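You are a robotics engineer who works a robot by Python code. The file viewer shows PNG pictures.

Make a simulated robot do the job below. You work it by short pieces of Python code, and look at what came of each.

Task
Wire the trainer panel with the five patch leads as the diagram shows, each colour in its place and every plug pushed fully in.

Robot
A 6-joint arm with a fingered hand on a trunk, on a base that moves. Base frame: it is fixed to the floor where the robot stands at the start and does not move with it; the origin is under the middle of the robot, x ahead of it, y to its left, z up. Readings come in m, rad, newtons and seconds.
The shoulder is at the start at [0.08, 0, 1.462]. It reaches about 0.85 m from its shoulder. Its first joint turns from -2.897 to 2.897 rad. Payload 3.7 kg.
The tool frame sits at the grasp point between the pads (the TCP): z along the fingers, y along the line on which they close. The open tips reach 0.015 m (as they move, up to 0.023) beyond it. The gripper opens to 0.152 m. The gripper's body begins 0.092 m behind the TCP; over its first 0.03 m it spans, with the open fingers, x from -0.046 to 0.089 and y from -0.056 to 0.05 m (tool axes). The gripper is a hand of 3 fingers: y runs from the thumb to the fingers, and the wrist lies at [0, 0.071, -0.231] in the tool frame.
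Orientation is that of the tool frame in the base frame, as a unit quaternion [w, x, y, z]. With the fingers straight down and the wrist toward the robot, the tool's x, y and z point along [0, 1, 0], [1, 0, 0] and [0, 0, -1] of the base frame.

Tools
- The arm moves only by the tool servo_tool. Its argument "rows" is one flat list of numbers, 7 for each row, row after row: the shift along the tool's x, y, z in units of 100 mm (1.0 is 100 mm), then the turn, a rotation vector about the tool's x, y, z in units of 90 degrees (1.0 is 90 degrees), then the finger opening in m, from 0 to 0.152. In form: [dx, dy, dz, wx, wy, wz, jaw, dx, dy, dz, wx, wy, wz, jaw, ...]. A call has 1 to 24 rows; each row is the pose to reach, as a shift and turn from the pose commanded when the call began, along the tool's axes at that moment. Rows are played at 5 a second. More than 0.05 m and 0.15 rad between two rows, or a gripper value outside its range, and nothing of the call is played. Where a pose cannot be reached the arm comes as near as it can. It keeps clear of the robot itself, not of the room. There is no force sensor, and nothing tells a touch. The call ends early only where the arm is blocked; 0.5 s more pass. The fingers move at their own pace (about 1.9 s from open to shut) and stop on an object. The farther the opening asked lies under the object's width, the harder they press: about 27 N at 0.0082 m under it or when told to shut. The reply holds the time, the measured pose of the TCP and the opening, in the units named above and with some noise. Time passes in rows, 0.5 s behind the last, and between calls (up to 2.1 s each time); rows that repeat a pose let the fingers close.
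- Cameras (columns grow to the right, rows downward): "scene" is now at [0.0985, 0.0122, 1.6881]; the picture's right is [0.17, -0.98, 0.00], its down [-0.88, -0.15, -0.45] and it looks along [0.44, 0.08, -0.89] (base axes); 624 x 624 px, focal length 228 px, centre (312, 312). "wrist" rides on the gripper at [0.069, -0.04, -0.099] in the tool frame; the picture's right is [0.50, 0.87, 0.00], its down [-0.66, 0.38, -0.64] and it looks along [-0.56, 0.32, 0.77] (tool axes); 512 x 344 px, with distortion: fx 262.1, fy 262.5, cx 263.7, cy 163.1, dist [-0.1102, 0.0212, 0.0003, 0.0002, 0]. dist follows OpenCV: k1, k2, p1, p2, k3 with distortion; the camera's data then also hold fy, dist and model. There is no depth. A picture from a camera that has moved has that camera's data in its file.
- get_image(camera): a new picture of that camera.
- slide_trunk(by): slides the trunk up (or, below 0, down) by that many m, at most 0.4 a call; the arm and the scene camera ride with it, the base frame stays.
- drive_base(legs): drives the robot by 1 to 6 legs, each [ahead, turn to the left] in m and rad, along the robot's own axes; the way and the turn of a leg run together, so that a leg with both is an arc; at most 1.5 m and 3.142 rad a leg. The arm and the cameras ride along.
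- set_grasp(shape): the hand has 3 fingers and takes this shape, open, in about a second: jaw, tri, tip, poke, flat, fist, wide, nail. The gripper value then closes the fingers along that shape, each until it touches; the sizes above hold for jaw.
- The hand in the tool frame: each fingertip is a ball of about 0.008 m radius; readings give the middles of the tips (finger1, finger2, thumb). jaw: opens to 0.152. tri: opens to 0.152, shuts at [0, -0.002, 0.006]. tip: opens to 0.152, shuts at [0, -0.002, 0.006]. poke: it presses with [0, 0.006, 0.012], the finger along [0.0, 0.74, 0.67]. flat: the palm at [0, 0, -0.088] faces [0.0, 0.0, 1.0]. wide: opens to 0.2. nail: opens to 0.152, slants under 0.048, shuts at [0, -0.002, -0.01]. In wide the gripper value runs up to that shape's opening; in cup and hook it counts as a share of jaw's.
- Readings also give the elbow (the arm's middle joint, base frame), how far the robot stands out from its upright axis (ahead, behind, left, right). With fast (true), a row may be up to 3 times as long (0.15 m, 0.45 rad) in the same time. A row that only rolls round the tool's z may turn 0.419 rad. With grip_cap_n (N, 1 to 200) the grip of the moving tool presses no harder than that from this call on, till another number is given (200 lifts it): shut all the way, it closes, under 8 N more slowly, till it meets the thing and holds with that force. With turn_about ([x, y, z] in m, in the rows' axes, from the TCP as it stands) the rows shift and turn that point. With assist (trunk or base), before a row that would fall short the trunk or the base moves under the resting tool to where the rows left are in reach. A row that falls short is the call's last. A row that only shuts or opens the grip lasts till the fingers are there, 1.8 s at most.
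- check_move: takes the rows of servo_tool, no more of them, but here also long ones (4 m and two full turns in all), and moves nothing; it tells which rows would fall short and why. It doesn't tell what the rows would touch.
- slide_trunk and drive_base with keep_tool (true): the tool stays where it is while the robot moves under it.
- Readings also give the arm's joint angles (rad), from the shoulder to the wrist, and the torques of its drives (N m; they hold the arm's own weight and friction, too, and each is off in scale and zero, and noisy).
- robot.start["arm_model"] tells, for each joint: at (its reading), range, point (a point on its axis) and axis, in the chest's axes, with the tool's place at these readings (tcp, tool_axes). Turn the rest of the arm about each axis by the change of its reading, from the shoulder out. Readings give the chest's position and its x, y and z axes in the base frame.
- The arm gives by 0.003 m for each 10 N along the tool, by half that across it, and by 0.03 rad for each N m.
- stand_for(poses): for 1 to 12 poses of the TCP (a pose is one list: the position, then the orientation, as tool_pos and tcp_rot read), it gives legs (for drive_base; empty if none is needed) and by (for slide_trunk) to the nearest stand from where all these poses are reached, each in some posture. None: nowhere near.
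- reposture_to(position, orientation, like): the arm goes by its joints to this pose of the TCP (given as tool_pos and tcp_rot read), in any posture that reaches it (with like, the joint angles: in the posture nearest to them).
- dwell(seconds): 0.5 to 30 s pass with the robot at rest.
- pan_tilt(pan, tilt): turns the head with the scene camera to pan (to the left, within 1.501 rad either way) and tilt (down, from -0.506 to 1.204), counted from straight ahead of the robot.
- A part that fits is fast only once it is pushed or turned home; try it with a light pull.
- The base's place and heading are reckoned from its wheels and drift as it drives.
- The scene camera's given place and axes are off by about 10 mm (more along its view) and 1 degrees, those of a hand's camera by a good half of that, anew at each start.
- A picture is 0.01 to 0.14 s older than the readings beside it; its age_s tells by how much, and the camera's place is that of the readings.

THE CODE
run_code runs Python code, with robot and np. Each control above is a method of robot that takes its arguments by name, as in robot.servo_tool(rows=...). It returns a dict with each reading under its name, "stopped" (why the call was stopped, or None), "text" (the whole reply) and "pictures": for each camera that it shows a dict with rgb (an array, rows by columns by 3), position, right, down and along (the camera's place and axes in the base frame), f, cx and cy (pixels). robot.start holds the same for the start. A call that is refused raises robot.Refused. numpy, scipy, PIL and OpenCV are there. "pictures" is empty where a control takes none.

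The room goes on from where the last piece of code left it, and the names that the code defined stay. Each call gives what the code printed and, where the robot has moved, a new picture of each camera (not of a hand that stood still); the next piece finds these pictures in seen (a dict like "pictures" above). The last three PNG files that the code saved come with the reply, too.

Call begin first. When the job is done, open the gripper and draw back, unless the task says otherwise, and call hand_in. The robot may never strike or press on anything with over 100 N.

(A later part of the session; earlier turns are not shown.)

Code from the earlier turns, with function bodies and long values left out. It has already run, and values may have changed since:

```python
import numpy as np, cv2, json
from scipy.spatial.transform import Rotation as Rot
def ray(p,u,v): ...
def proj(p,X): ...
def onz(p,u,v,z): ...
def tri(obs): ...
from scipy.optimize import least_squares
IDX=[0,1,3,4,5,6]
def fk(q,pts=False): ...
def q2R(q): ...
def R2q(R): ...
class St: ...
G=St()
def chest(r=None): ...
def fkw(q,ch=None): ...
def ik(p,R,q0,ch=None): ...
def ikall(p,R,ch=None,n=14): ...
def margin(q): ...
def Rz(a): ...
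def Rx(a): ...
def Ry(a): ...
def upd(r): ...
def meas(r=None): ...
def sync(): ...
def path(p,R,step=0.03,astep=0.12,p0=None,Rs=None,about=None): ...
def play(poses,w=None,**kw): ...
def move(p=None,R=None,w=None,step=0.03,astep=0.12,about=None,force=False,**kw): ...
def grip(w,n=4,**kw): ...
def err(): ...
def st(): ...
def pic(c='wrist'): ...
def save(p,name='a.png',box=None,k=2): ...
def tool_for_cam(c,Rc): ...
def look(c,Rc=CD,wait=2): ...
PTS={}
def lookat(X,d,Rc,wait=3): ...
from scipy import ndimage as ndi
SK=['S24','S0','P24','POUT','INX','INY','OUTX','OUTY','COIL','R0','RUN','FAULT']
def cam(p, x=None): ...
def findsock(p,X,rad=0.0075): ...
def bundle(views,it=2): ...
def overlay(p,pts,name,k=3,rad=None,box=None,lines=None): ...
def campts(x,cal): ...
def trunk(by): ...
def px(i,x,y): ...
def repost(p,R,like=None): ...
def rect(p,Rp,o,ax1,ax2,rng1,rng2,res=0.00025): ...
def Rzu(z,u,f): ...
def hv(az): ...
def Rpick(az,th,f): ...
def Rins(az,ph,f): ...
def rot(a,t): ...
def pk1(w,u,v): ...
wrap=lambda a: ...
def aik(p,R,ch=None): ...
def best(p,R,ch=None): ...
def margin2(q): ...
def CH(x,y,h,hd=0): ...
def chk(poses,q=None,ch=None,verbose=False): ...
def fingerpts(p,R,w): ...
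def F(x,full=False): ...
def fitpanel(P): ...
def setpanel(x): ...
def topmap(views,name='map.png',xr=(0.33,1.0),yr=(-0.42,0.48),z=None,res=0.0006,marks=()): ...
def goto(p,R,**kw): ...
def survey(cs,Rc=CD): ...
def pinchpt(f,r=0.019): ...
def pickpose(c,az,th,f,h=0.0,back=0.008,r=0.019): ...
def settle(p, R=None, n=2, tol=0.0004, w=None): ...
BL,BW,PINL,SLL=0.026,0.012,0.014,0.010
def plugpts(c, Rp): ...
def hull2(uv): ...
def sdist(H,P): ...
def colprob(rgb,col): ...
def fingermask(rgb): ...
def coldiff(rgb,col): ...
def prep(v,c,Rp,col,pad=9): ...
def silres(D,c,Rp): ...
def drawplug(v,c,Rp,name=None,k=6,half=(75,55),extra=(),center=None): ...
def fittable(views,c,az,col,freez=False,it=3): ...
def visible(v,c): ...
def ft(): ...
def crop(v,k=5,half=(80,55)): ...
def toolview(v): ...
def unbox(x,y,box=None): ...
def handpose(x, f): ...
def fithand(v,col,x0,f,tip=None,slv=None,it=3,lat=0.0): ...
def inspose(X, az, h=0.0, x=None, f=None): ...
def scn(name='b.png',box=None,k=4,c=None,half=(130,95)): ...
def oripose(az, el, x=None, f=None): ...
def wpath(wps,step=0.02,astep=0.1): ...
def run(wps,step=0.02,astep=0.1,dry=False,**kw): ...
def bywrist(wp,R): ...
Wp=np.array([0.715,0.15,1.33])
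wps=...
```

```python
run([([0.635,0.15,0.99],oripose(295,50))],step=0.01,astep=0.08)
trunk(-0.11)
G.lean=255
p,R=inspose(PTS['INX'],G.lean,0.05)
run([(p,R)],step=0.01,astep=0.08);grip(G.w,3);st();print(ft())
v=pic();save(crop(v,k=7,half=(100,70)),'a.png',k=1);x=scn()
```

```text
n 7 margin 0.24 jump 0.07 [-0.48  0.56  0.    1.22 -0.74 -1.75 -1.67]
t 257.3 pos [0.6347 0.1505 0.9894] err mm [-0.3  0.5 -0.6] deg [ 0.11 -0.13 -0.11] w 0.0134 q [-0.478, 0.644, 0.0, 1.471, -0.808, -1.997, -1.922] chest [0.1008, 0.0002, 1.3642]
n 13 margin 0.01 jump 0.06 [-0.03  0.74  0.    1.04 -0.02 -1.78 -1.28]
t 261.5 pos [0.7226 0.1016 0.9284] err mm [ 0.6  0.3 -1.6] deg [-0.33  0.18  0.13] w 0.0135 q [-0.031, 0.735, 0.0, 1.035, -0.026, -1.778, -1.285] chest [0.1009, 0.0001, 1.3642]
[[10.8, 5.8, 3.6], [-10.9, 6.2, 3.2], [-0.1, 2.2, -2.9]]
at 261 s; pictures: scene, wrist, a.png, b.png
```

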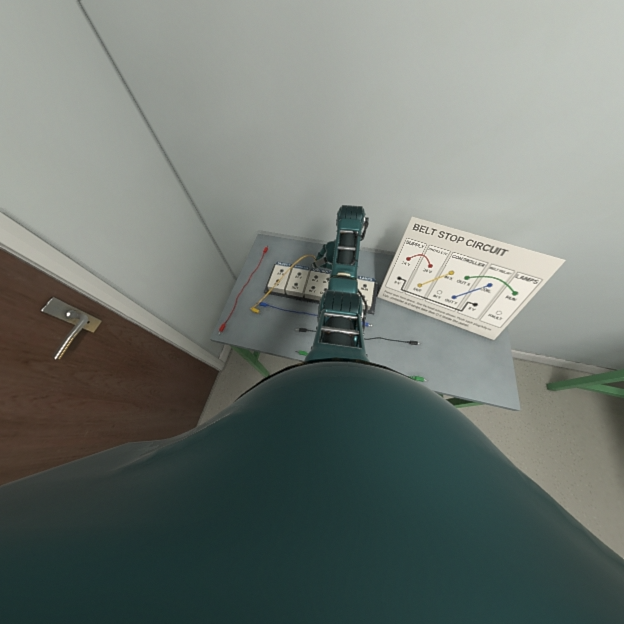

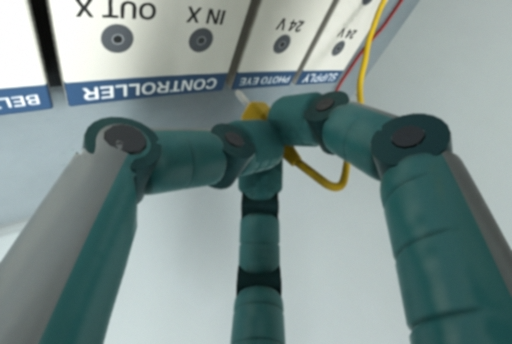

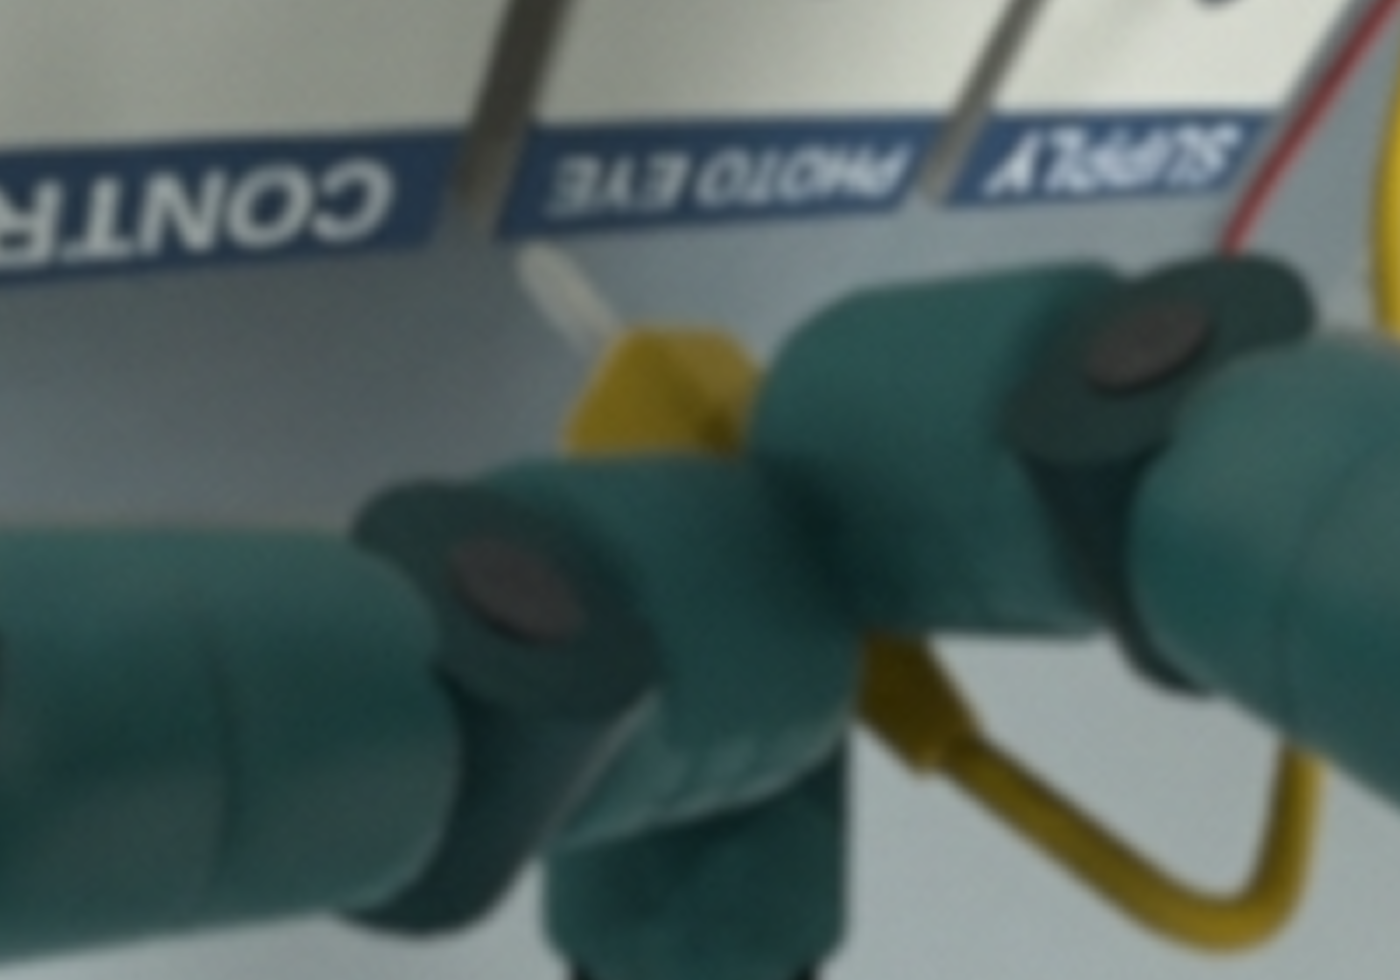

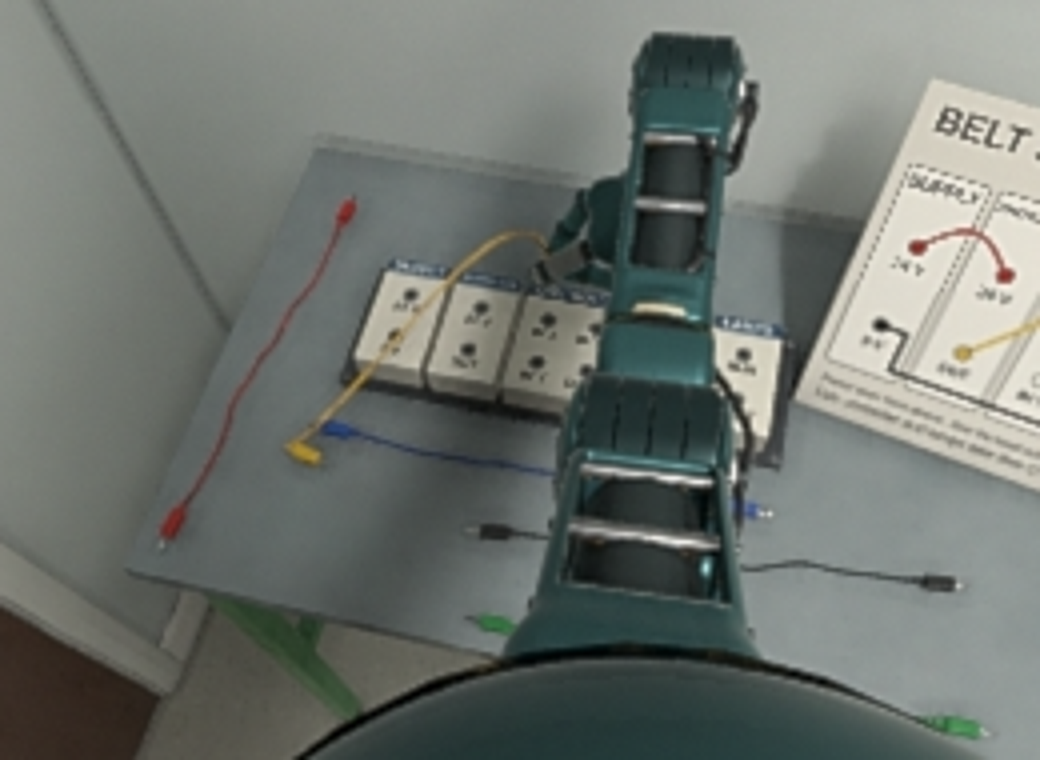

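```python
def rectp(cv,X,half=0.014,res=0.0002):
    n=int(round(half/res));a=np.arange(-n,n+1)*res
    A,B=np.meshgrid(a,a);P=X+np.c_[-B.ravel(),-A.ravel(),np.zeros(A.size)]
    uv=proj(cv,P).astype(np.float32)
    ok=(uv[:,0]>1)&(uv[:,0]<510)&(uv[:,1]>1)&(uv[:,1]<342)
    return cv2.remap(cv['rgb'],uv[:,0].reshape(A.shape),uv[:,1].reshape(A.shape),cv2.INTER_CUBIC),ok.reshape(A.shape)
SR=0.008
def findsock2(cv,X):
    if (X-cv['position'])@cv['along']<0.05 or (X-cv['position'])@cv['along']/np.linalg.norm(X-cv['position'])<0.62: return None
    X=X.copy();res=0.0002;t=np.linspace(0,2*np.pi,72,endpoint=False);d=np.c_[np.cos(t),np.sin(t)]
    for it in range(3):
        im,ok=rectp(cv,X,0.016);f=im.astype(np.float32);g=f.mean(2);n=g.shape[0]//2
        sat=(f.max(2)-f.min(2))/(f.max(2)+10);bad=ndi.binary_dilation((sat>0.22)|~ok,iterations=5)
        rr=np.arange(0.0045 if it==0 else 0.006,0.0125 if it==0 else 0.0102,res)/res
        xs=n+d[:,:1]*rr;ys=n+d[:,1:]*rr
        pr=ndi.map_coordinates(ndi.gaussian_filter(g,1.5),[ys,xs],order=1);bd=ndi.map_coordinates(bad.astype(float),[ys,xs],order=0).max(1)>0
        gr=np.gradient(pr,axis=1);j=gr.argmax(1);E=[]
        for i in range(len(t)):
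            if bd[i] or j[i] in(0,len(rr)-1) or gr[i,j[i]]<0.018*pr[i].max(): continue
            a,b,c=gr[i,j[i]-1:j[i]+2];E.append(d[i]*(rr[j[i]]+0.5*(a-c)/(a-2*b+c-1e-9))*res)
        if len(E)<30: return None
        E=np.array(E)
        o=least_squares(lambda x:np.r_[(np.linalg.norm(E-x[:2]*1e-3,axis=1)*1e3-x[2]),(x[2]-SR*1e3)*0.5],[0,0,SR*1e3],loss='cauchy',f_scale=0.15)
        X=X+np.array([-o.x[1],-o.x[0],0])*1e-3
    inl=(np.abs(o.fun[:-1])<0.3).sum()
    if inl<32 or abs(o.x[2]-SR*1e3)>0.8: return None
    return proj(cv,X)[0],inl,o.x[2]
def register(v,verbose=True,skip=()):
    # returns the picture with its camera placed by the sockets seen
    cv=cam(v);ob=[(k,findsock2(cv,PTS[k])) for k in SK if k not in skip];ob=[(k,f) for k,f in ob if f]
    def mk(x):
        q=dict(cv);q['position']=cv['position']+x[:3]*1e-3;Rr=Rot.from_rotvec(x[3:]*1e-3).as_matrix()
        for a in('right','down','along'): q[a]=Rr@cv[a]
        return q
    F=lambda x:np.r_[np.concatenate([(proj(mk(x),PTS[k])[0]-f[0])/(0.12*72/f[1]) for k,f in ob]) if ob else [],x[:3]/[1.2,1.2,0.7],x[3:]/2.5]
    o=least_squares(F,np.zeros(6),loss='soft_l1',f_scale=2)
    if verbose: print('reg',[(k,int(f[1]),round(float(f[2]),1)) for k,f in ob],o.x.round(2),'res',np.abs(o.fun[:-6]).max().round(1) if ob else None)
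    return mk(o.x)
def toolfrom(cv):
    # tool pose in the panel-registered frame
    ct=cam(toolview(cv));Rc=np.c_[cv['right'],cv['down'],cv['along']];Rt=np.c_[ct['right'],ct['down'],ct['along']]
    R=Rc@Rt.T;return cv['position']-R@ct['position'],R
crop(v,k=7,half=(100,70));tip=unbox(542,268);slv=unbox(952,748)
print(tip,slv)
for lat in [0,0.001,0.002]:
    x=fithand(v,'y',G.x,'T',tip,slv,lat=lat);c,Rp=handpose(x,'T');print(x,'tip',c+Rp[:,0]*0.027)
G.x=fithand(v,'y',G.x,'T',tip,slv,lat=0.001)
def aim(k,h,v=None,lean=None,off=(0,0),go=True,step=0.004):
    v=v or pic();cv=register(v);pt,Rt=toolfrom(cv);c,Rp=handpose(G.x,G.f)
    tipw=pt+Rt@(c+Rp[:,0]*(BL/2+PINL));print('tip now',((tipw-PTS[k])*1000).round(2),'axis',(Rt@Rp[:,0]).round(3))
    if not go: return cv,tipw
    p,R=inspose(PTS[k]+np.r_[off,0],G.lean if lean is None else lean,h)
    Rc=R@Rt.T@G.R
    if np.linalg.norm(Rot.from_matrix(Rc@G.R.T).as_rotvec())<0.01: Rc=G.R
    a=c+Rp[:,0]*(BL/2+PINL)
    tgt=PTS[k]+np.r_[off,h];pc=G.p+G.R@a+(tgt-tipw)-Rc@a
    ps=path(pc,Rc,step,0.06,about=a);play(ps+[ps[-1]]*2)
def show(k,name='a.png',v=None,kk=10,half=(45,35)):
    v=v or pic();cv=register(v,False);pt,Rt=toolfrom(cv);c,Rp=handpose(G.x,G.f);tipw=pt+Rt@(c+Rp[:,0]*(BL/2+PINL))
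    print('tip',((tipw-PTS[k])*1000).round(2))
    ct=cam(toolview(v));inv=lambda X:(np.atleast_2d(X)-pt)@Rt
    t=np.linspace(0,2*np.pi,30);ring=lambda r:inv(PTS[k]+np.c_[r*np.cos(t),r*np.sin(t),0*t])
    im=drawplug(toolview(v),c,Rp,name,k=kk,half=half,extra=[(ring(0.008),(0,255,255)),(inv([PTS[k],PTS[k]+[0,0,0.012]]),(0,255,255))],center=inv(PTS[k]+[0,0,0.004])[0])
    return im
aim('INX',0.018,v);aim('INX',0.006);show('INX');print(G.r['joint torques'])
```

```text
[238.      92.8571] [296.5714 161.4286]
[ 0.0258 -3.2101 16.4948 42.9597  0.0251  0.0372] tip [-0.     -0.0152  0.0363]
[ 0.8992 -3.817  18.0497 44.3192 -0.6941  0.0523] tip [-0.0006 -0.015   0.0374]
[ 1.7682 -4.4196 19.6008 45.7075 -1.4244  0.0647] tip [-0.0011 -0.0149  0.0384]
reg [('S24', 56, 7.6), ('P24', 72, 7.7), ('INX', 72, 7.8), ('OUTX', 72, 7.9)] [-1.6  -0.16  0.   -0.24  0.82  0.1 ] res 0.3
tip now [ 0.75 -2.09 48.82] axis [-0.039 -0.096 -0.995]
reg [('S24', 47, 7.5), ('S0', 32, 7.2), ('P24', 69, 7.6), ('INX', 72, 7.8), ('OUTX', 72, 7.9)] [ 0.06 -0.22  0.04  1.03  0.14  0.65] res 1.4
tip now [-0.42  0.84 19.33] axis [ 0.003  0.006 -1.   ]
tip [ 0.09 -0.2   5.58]
[1.12, 17.64, 0.26, 6.48, 0.19, 0.01, -0.05]
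at 266 s; pictures: scene, wrist, a.png
```

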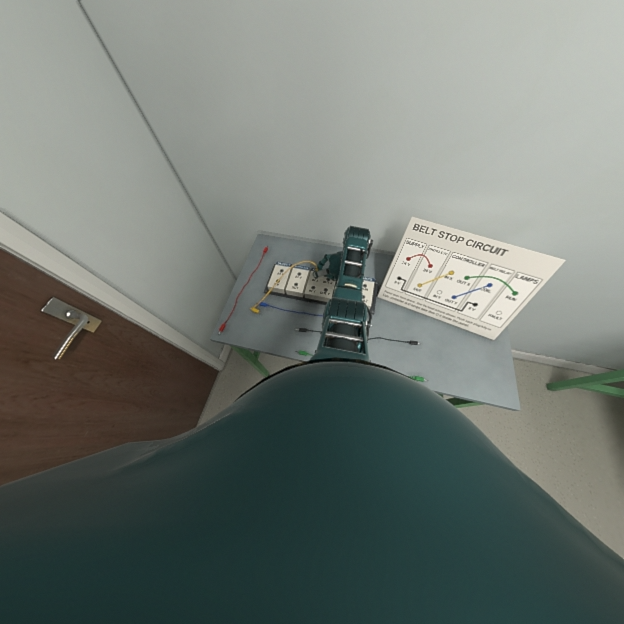

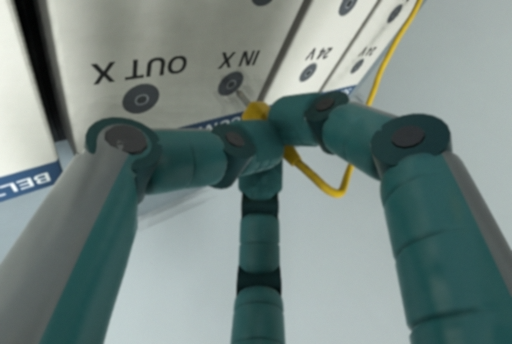

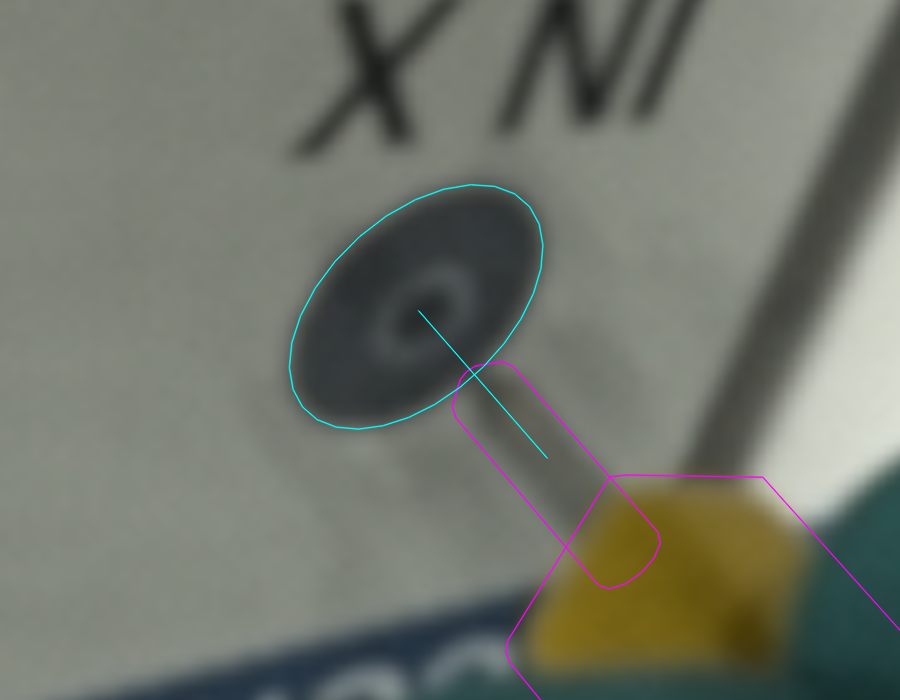

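```python
def jac(q=None):
    q=np.array(G.r['joint angles']) if q is None else q
    p,R=fkw(q);J=[]
    for i in IDX:
        d=q.copy();d[i]+=1e-5;J.append((fkw(d)[0]-p)/1e-5)
    return np.array(J)
def tq(): return np.array(G.r['joint torques'])[IDX]
def tipw(v,k):
    cv=register(v,False);pt,Rt=toolfrom(cv);c,Rp=handpose(G.x,G.f);return (pt+Rt@(c+Rp[:,0]*(BL/2+PINL))-PTS[k])*1000
def down(k,steps,kk=6):
    ims=[]
    for dz in steps:
        play([(G.p-[0,0,dz*1e-3],G.R)]*2);v=pic();c,Rp=handpose(G.x,G.f)
        print('cmd',((G.p+G.R@(c+Rp[:,0]*0.027)-PTS[k])*1000).round(1),'seen',tipw(v,k).round(1),'tq',tq(),ft())
        ims.append(cv2.resize(np.clip(v['rgb'][60:130,205:285]*1.5,0,255).astype(np.uint8),None,fx=kk,fy=kk,interpolation=cv2.INTER_CUBIC))
    while len(ims)%3 and len(ims)>3: ims.append(ims[0]*0)
    save(np.vstack([np.hstack(ims[i:i+3]) for i in range(0,len(ims),3)]),'a.png',k=1)
print(jac()[:,2])
down('INX',[2,1.5,1.5,1.5,1.5,1.5])
```

```text
[-0.0001  0.537   0.2925  0.1079  0.0301  0.001 ]
cmd [-0.1 -0.2  2.9] seen [ 0.1 -0.3  3.6] tq [ 0.64 18.25  6.2   0.19  0.06 -0.05] [[10.8, 5.8, 3.6], [-10.9, 6.2, 3.2], [-0.1, 2.2, -2.9]]
cmd [-0.1 -0.2  1.4] seen [ 0.2 -0.2  2.2] tq [ 0.74 17.34  6.42  0.25  0.15 -0.05] [[10.8, 5.8, 3.6], [-10.9, 6.2, 3.2], [-0.1, 2.2, -2.9]]
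cmd [-0.1 -0.2 -0.1] seen [ 0.  -0.2  0. ] tq [ 0.47 17.92  6.62  0.23  0.04 -0.03] [[10.8, 5.8, 3.6], [-10.9, 6.2, 3.2], [-0.1, 2.2, -2.9]]
cmd [-0.1 -0.2 -1.6] seen [ 0.3 -0.2 -1. ] tq [ 0.97 18.09  6.17  0.16 -0.04 -0.02] [[10.8, 5.8, 3.6], [-10.9, 6.2, 3.2], [-0.1, 2.2, -2.9]]
cmd [-0.1 -0.2 -3.1] seen [ 0.2 -0.1 -2.7] tq [ 1.22 17.7   5.88  0.22 -0.04 -0.07] [[10.8, 5.8, 3.6], [-10.9, 6.2, 3.2], [-0.1, 2.2, -2.9]]
cmd [-0.1 -0.2 -4.6] seen [ 0.2 -0.2 -3.5] tq [ 0.73 16.97  5.91  0.12 -0.11 -0.15] [[10.8, 5.8, 3.6], [-10.9, 6.2, 3.2], [-0.1, 2.2, -2.9]]
at 271 s; pictures: scene, wrist, a.png
```

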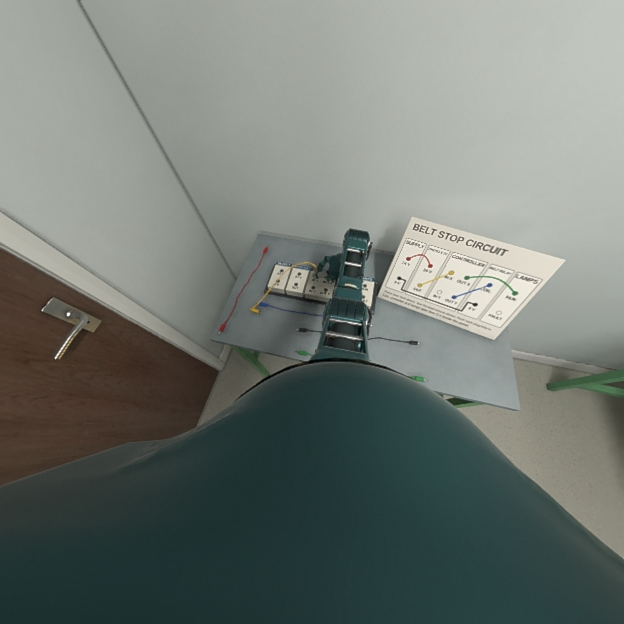

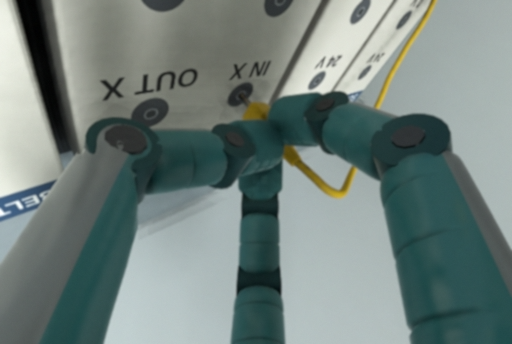

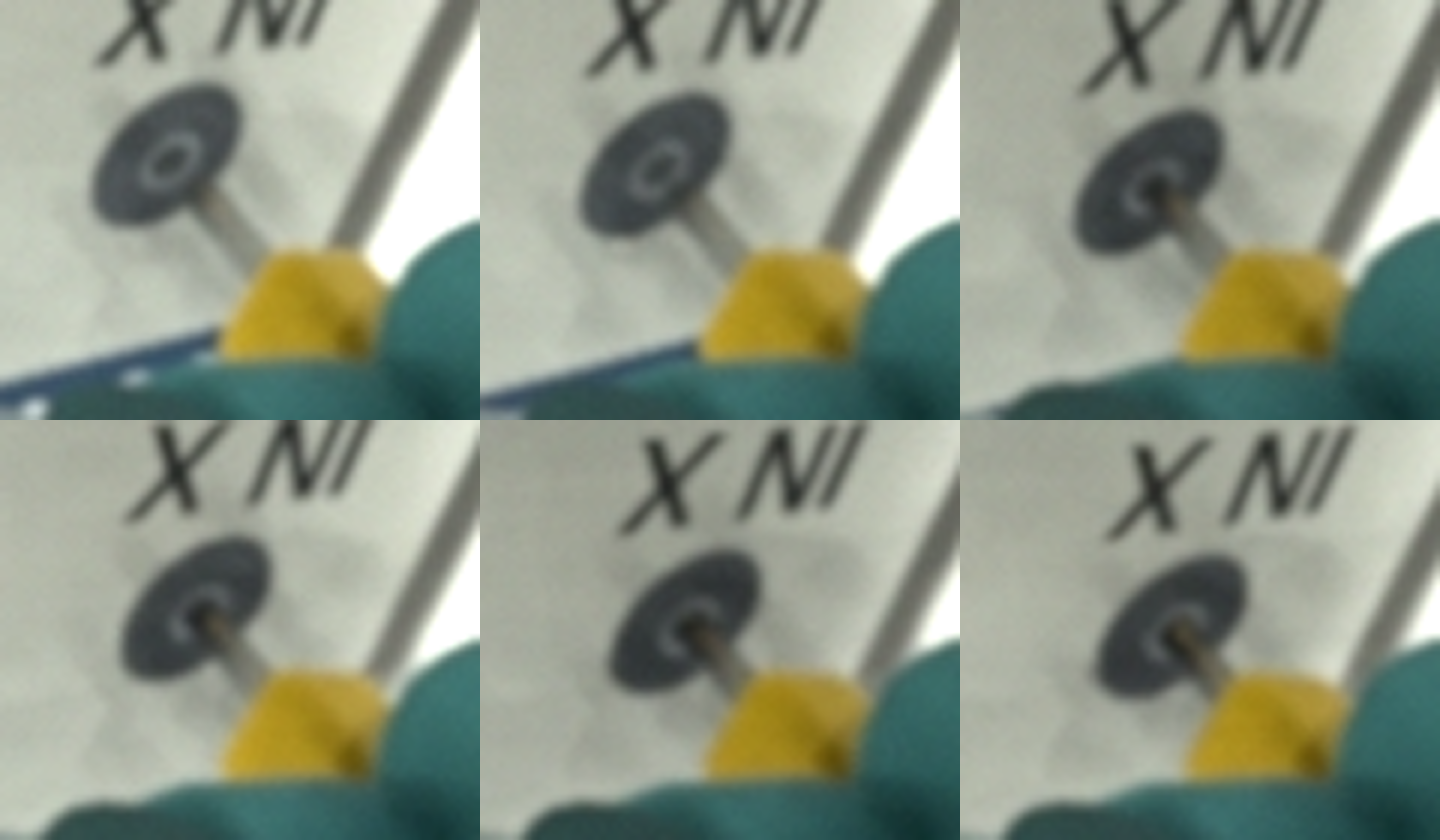

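```python
down('INX',[2,2,2,2,2,2])
```

```text
cmd [-0.1 -0.2 -6.6] seen [ 0.3 -0.7 -5.3] tq [ 1.45 15.62  5.12 -0.05 -0.21  0.  ] [[10.8, 5.8, 3.6], [-10.9, 6.2, 3.2], [-0.1, 2.2, -2.9]]
cmd [-0.1 -0.2 -8.6] seen [ 0.4 -1.  -6.1] tq [ 1.2  14.73  4.64 -0.23 -0.1  -0.07] [[10.8, 5.8, 3.6], [-10.9, 6.2, 3.2], [-0.1, 2.2, -2.9]]
cmd [ -0.1  -0.2 -10.6] seen [ 0.6 -1.4 -6.7] tq [ 0.79 14.24  4.01 -0.4  -0.08  0.  ] [[10.8, 5.8, 3.6], [-10.9, 6.2, 3.2], [-0.1, 2.2, -2.9]]
cmd [ -0.1  -0.2 -12.6] seen [ 0.5 -0.6 -8.8] tq [ 1.77 14.07  3.53 -0.59 -0.42 -0.17] [[10.8, 5.8, 3.6], [-10.9, 6.2, 3.2], [-0.1, 2.2, -2.9]]
cmd [ -0.1  -0.2 -14.6] seen [ 0.7 -0.7 -9.1] tq [ 1.26 11.17  2.7  -0.76 -0.27 -0.16] [[10.8, 5.8, 3.6], [-10.9, 6.2, 3.2], [-0.1, 2.2, -2.9]]
cmd [ -0.1  -0.2 -16.6] seen [ 1.1 -0.8 -9.5] tq [ 1.93  9.99  1.99 -1.   -0.05  0.08] [[10.8, 5.8, 3.6], [-10.9, 6.2, 3.2], [-0.1, 2.2, -2.9]]
at 277 s; pictures: scene, wrist, a.png
```

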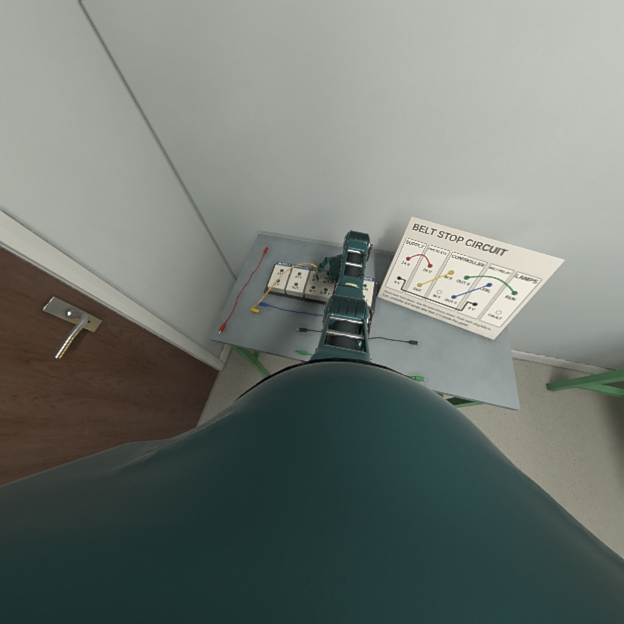

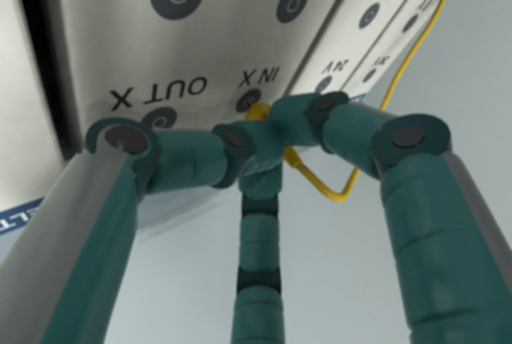

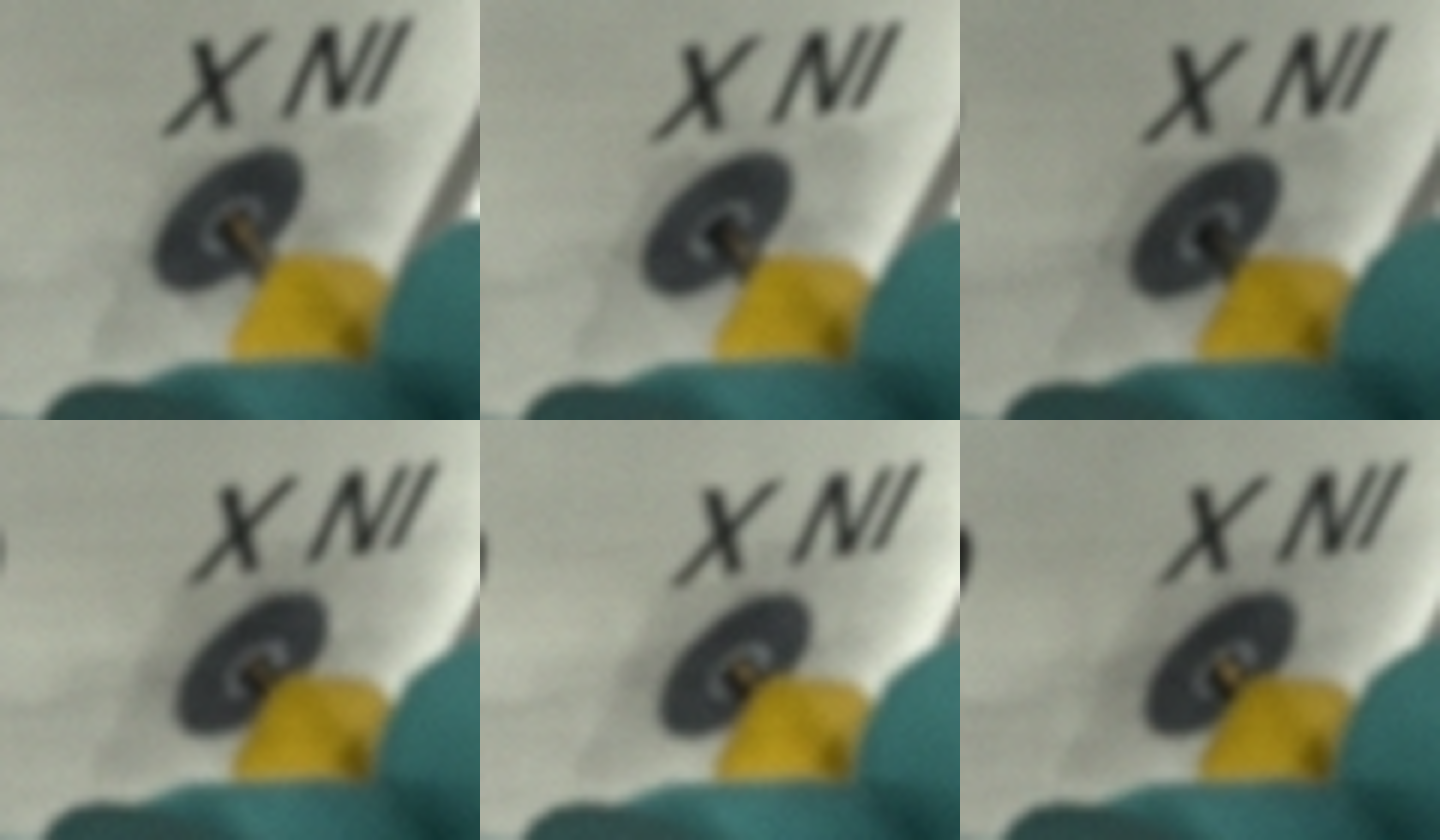

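```python
v=pic();cv=register(v);pt,Rt=toolfrom(cv);print('rot err',np.degrees(Rot.from_matrix(Rt@G.R.T).as_rotvec()))
down('INX',[2,2,2])
```

```text
reg [('S0', 43, 7.5), ('P24', 52, 7.4), ('POUT', 55, 7.6), ('INX', 55, 7.8), ('INY', 36, 7.7), ('OUTX', 40, 7.8)] [-0.33 -0.88  0.78  0.55 -0.49 -0.27] res 1.2
rot err [ 0.5428 -0.4678  0.0838]
cmd [ -0.1  -0.2 -18.6] seen [  1.2  -1.1 -10.1] tq [ 1.3   7.74  1.07 -1.41 -0.06  0.03] [[10.8, 5.8, 3.6], [-10.9, 6.2, 3.2], [-0.1, 2.2, -2.9]]
cmd [ -0.1  -0.2 -20.6] seen [  1.2  -1.2 -10.4] tq [ 0.93  7.1  -0.3  -1.57 -0.15  0.07] [[10.8, 5.8, 3.6], [-10.9, 6.2, 3.2], [-0.2, 3.0, -3.8]]
cmd [ -0.1  -0.2 -22.6] seen [  1.3  -1.2 -10.6] tq [ 1.24  6.86 -0.91 -1.53 -0.19  0.08] [[10.8, 5.8, 3.6], [-10.9, 6.2, 3.2], [-0.2, 3.0, -3.8]]
at 279 s; pictures: scene, wrist, a.png
```

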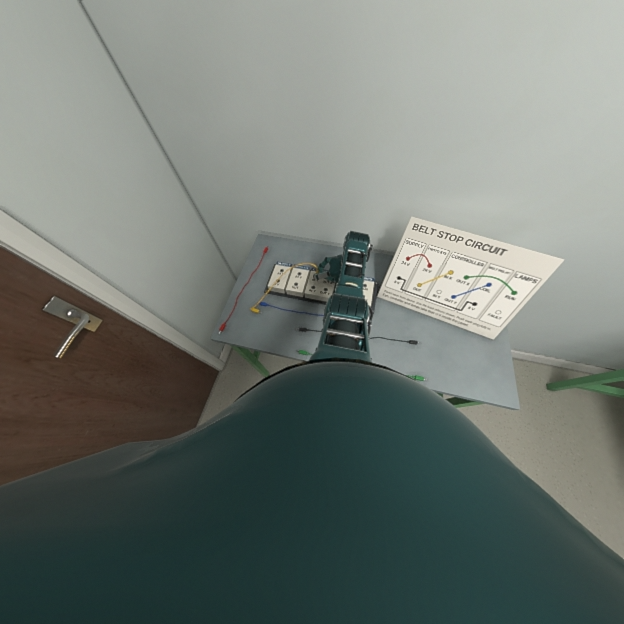

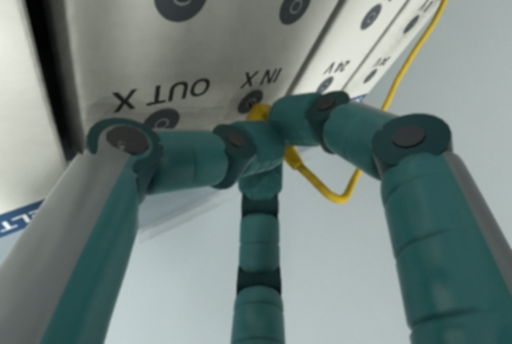

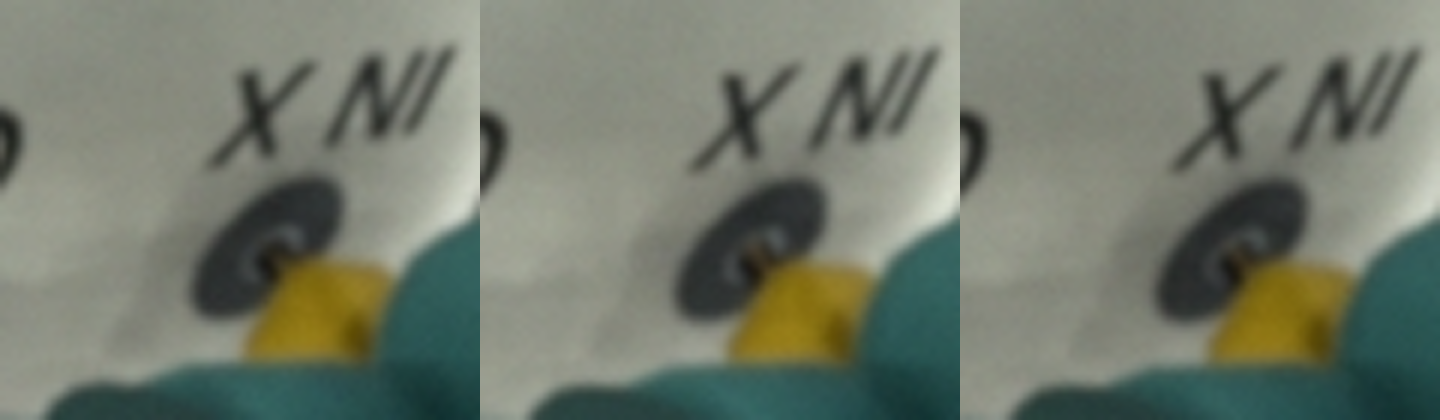

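```python
def force(t0):
    J=jac();w=np.array([1/0.35,1/0.6,1/0.35,1/0.08,1/0.07,1/0.06])
    return -np.linalg.lstsq(J*w[:,None],(tq()-t0)*w,rcond=None)[0]
G.t0=np.array([0.75,17.9,6.35,0.21,0.06,-0.05]);print(force(G.t0))
pb=G.p.copy();ims=[]
for dx,dy in [(2,0),(0,2),(-2,0),(0,-2),(-2,3),(0,0)]:
    play([(pb+[dx*1e-3,dy*1e-3,0],G.R)]*2);v=pic();print(dx,dy,tipw(v,'INX').round(1),force(G.t0).round(1))
    ims.append(cv2.resize(np.clip(v['rgb'][70:140,215:295]*1.5,0,255).astype(np.uint8),None,fx=6,fy=6,interpolation=cv2.INTER_CUBIC))
save(np.vstack([np.hstack(ims[i:i+3]) for i in range(0,len(ims),3)]),'a.png',k=1)
```

```text
[-1.9468 -2.0929 21.8605]
2 0 [  1.8  -1.2 -10.6] [-4.3 -2.3 22.7]
0 2 [  2.   -0.1 -12. ] [-2.9 -3.  22.3]
-2 0 [  1.4  -0.1 -12.5] [ 1.3 -0.9 20.3]
0 -2 [  1.3  -0.3 -12.5] [ 0.   1.5 18.5]
-2 3 [  1.2   0.2 -12.4] [ 1.8 -2.2 18.5]
0 0 [  1.4   0.  -12.7] [-1.8 -0.6 18.4]
at 282 s; pictures: scene, wrist, a.png
```

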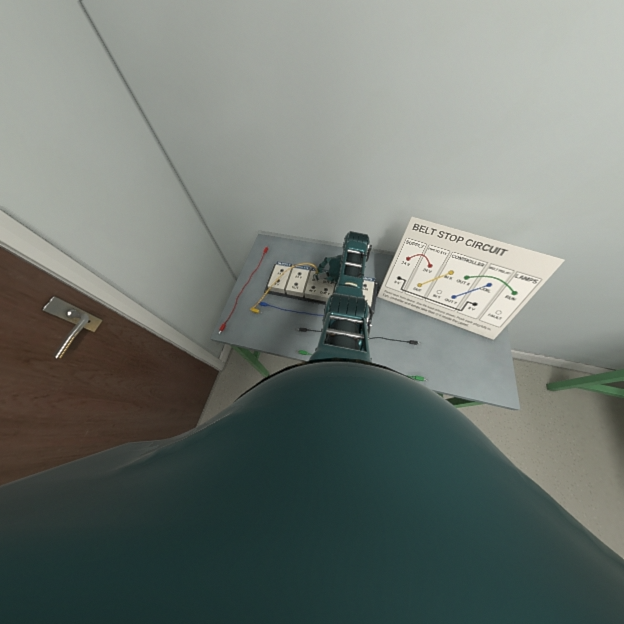

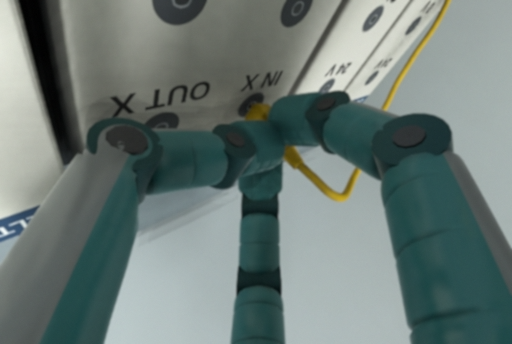

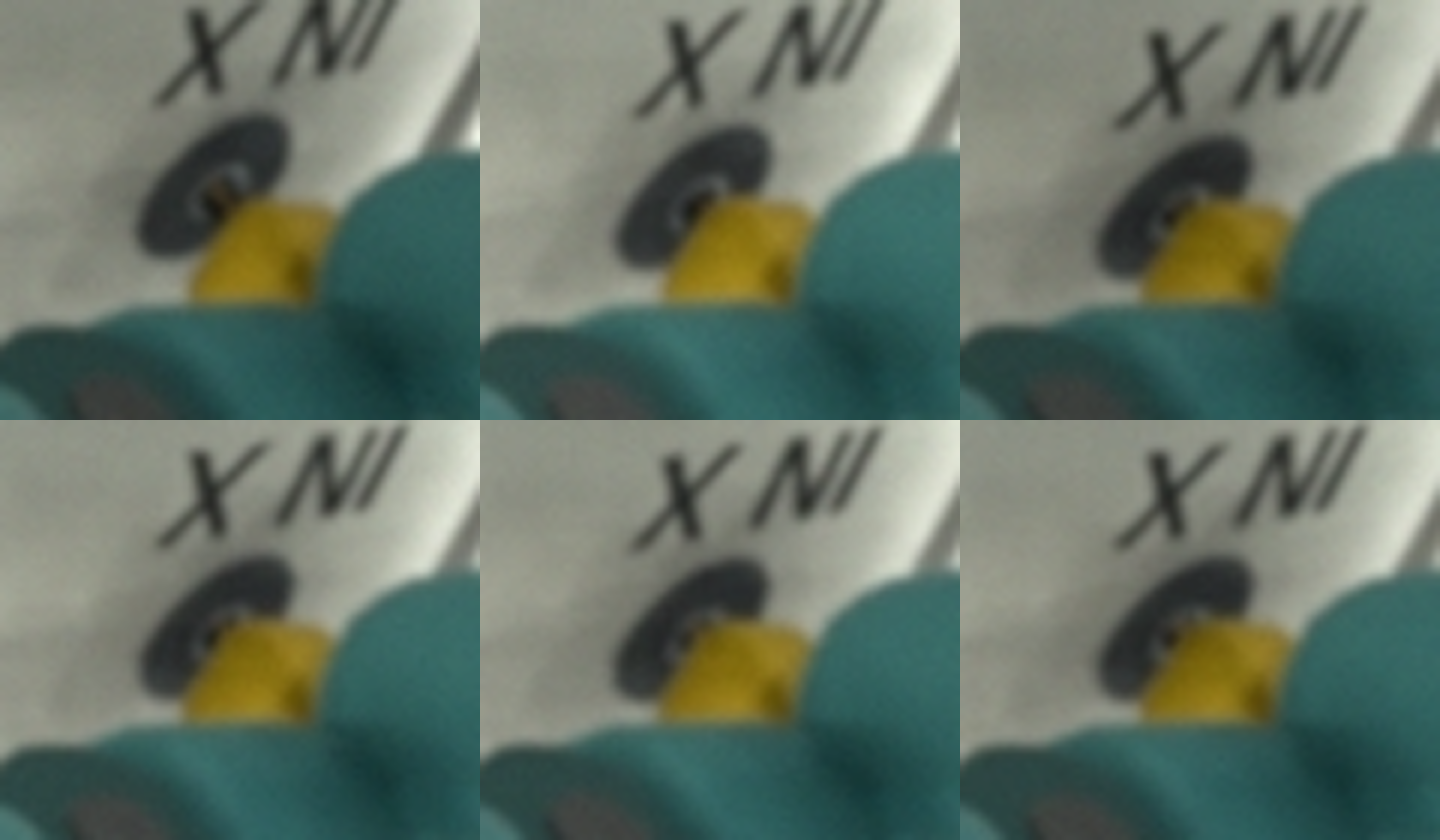

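```python
def rock(k,seq,pb=None):
    pb=G.p.copy() if pb is None else pb;ims=[]
    for d in seq:
        play([(pb+np.array(d)*1e-3,G.R)]*2);v=pic();print(d,tipw(v,k).round(1),force(G.t0).round(1))
        ims.append(cv2.resize(np.clip(v['rgb'][70:140,215:295]*1.5,0,255).astype(np.uint8),None,fx=6,fy=6,interpolation=cv2.INTER_CUBIC))
    ims=ims[-6:]
    while len(ims)%3 and len(ims)>3: ims.append(ims[0]*0)
    save(np.vstack([np.hstack(ims[i:i+3]) for i in range(0,len(ims),3)]),'a.png',k=1)
rock('INX',[(-1,2,-1.5),(-2,4,-2.5),(1,4,-3),(-3,1,-3.5),(0,0,-4),(-1,3,-4)]);print(ft())
```

```text
(-1, 2, -1.5) [  1.5   0.3 -12.8] [-0.4 -2.3 19.8]
(-2, 4, -2.5) [  1.5   1.  -16.2] [ 2.1 -2.9 15. ]
(1, 4, -3) [  2.    1.3 -16.4] [-2.8 -3.1 16.6]
(-3, 1, -3.5) [  1.9   1.1 -16.6] [ 2.4 -0.2 18. ]
(0, 0, -4) [  2.    0.9 -16.7] [-0.7  0.2 19.9]
(-1, 3, -4) [  2.    1.  -16.7] [-0.8 -2.  19.3]
[[10.8, 5.8, 3.6], [-10.9, 6.2, 3.2], [-0.1, 3.1, -2.6]]
at 286 s; pictures: scene, wrist, a.png
```

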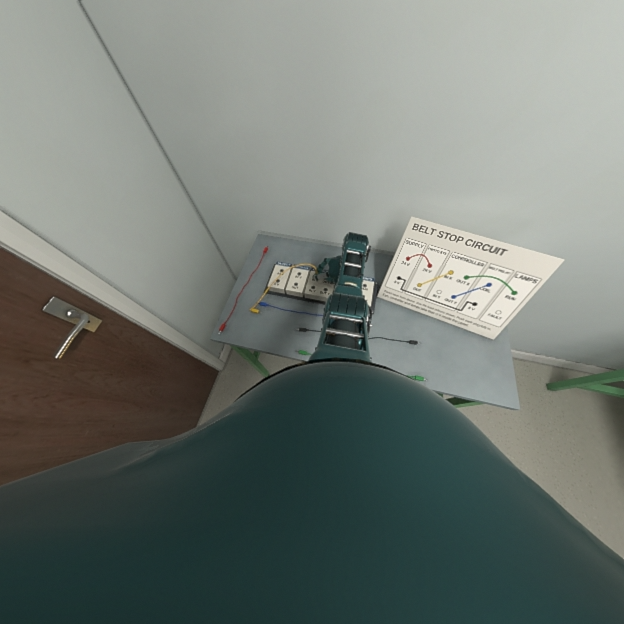

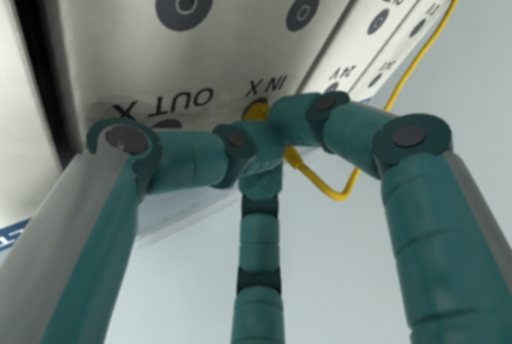

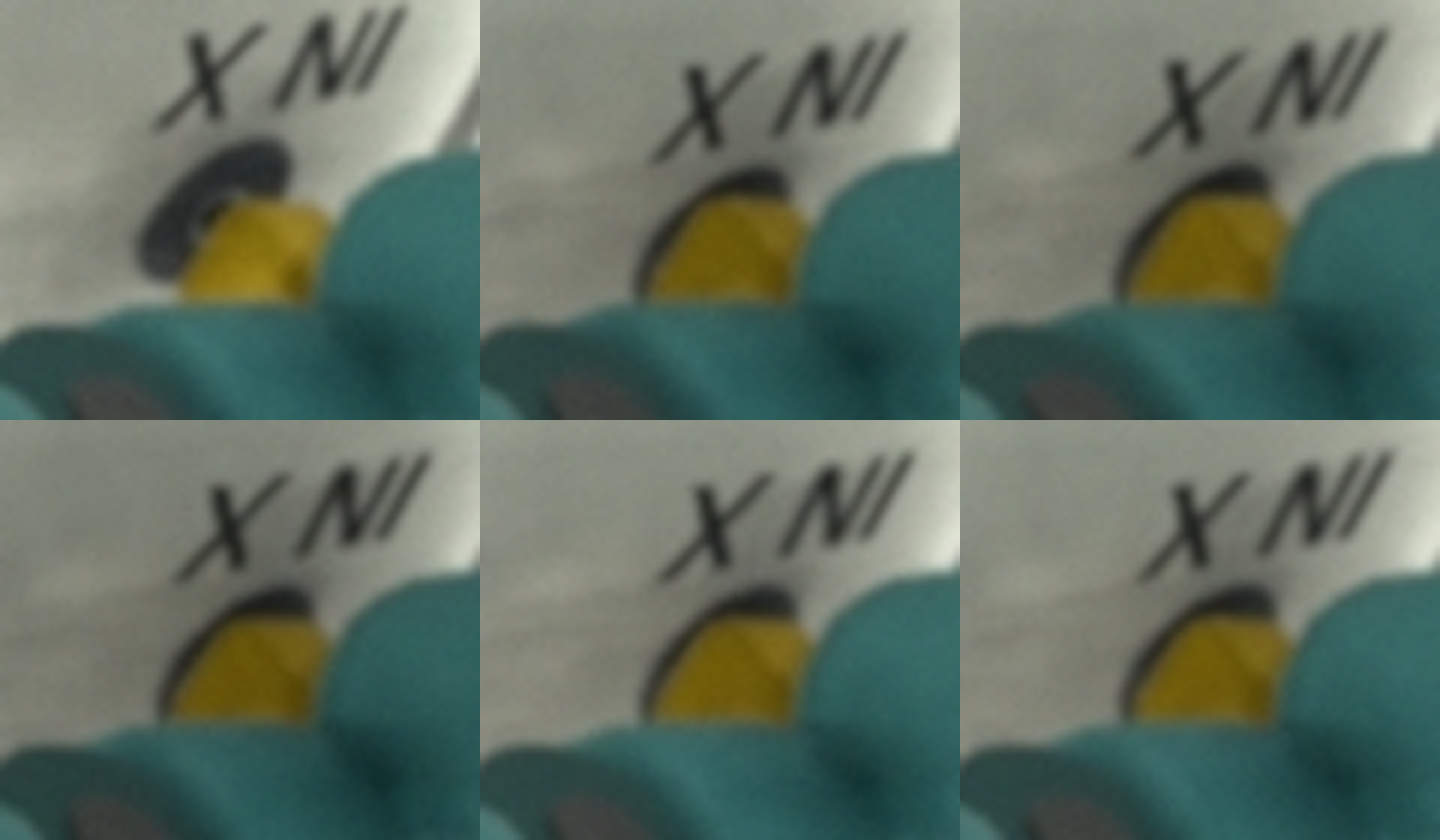

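```python
rock('INX',[(0,-1,-2),(0,-1,3),(0,-1.5,6),(0,-2,8.5)])
grip(G.w,4,grip_cap_n=2);print(G.r['width'],ft(),force(G.t0).round(1),tipw(pic(),'INX'))
```

```text
(0, -1, -2) [  2.1   0.9 -16.8] [-2.1 -2.3 22.7]
(0, -1, 3) [  1.7   0.5 -16.1] [ 0.5 -1.3 14.6]
(0, -1.5, 6) [  1.5   0.8 -15.9] [ 1.9 -0.7  9.3]
(0, -2, 8.5) [  1.2   0.8 -15.6] [2.6 0.4 5.2]
0.0157 [[12.3, 6.5, 5.5], [-12.9, 8.7, 6.1], [-0.4, -12.5, 4.1]] [ 1.1 -1.1  4.8] [ -0.0223  -0.1401 -16.4043]
at 290 s; pictures: scene, wrist, a.png
```

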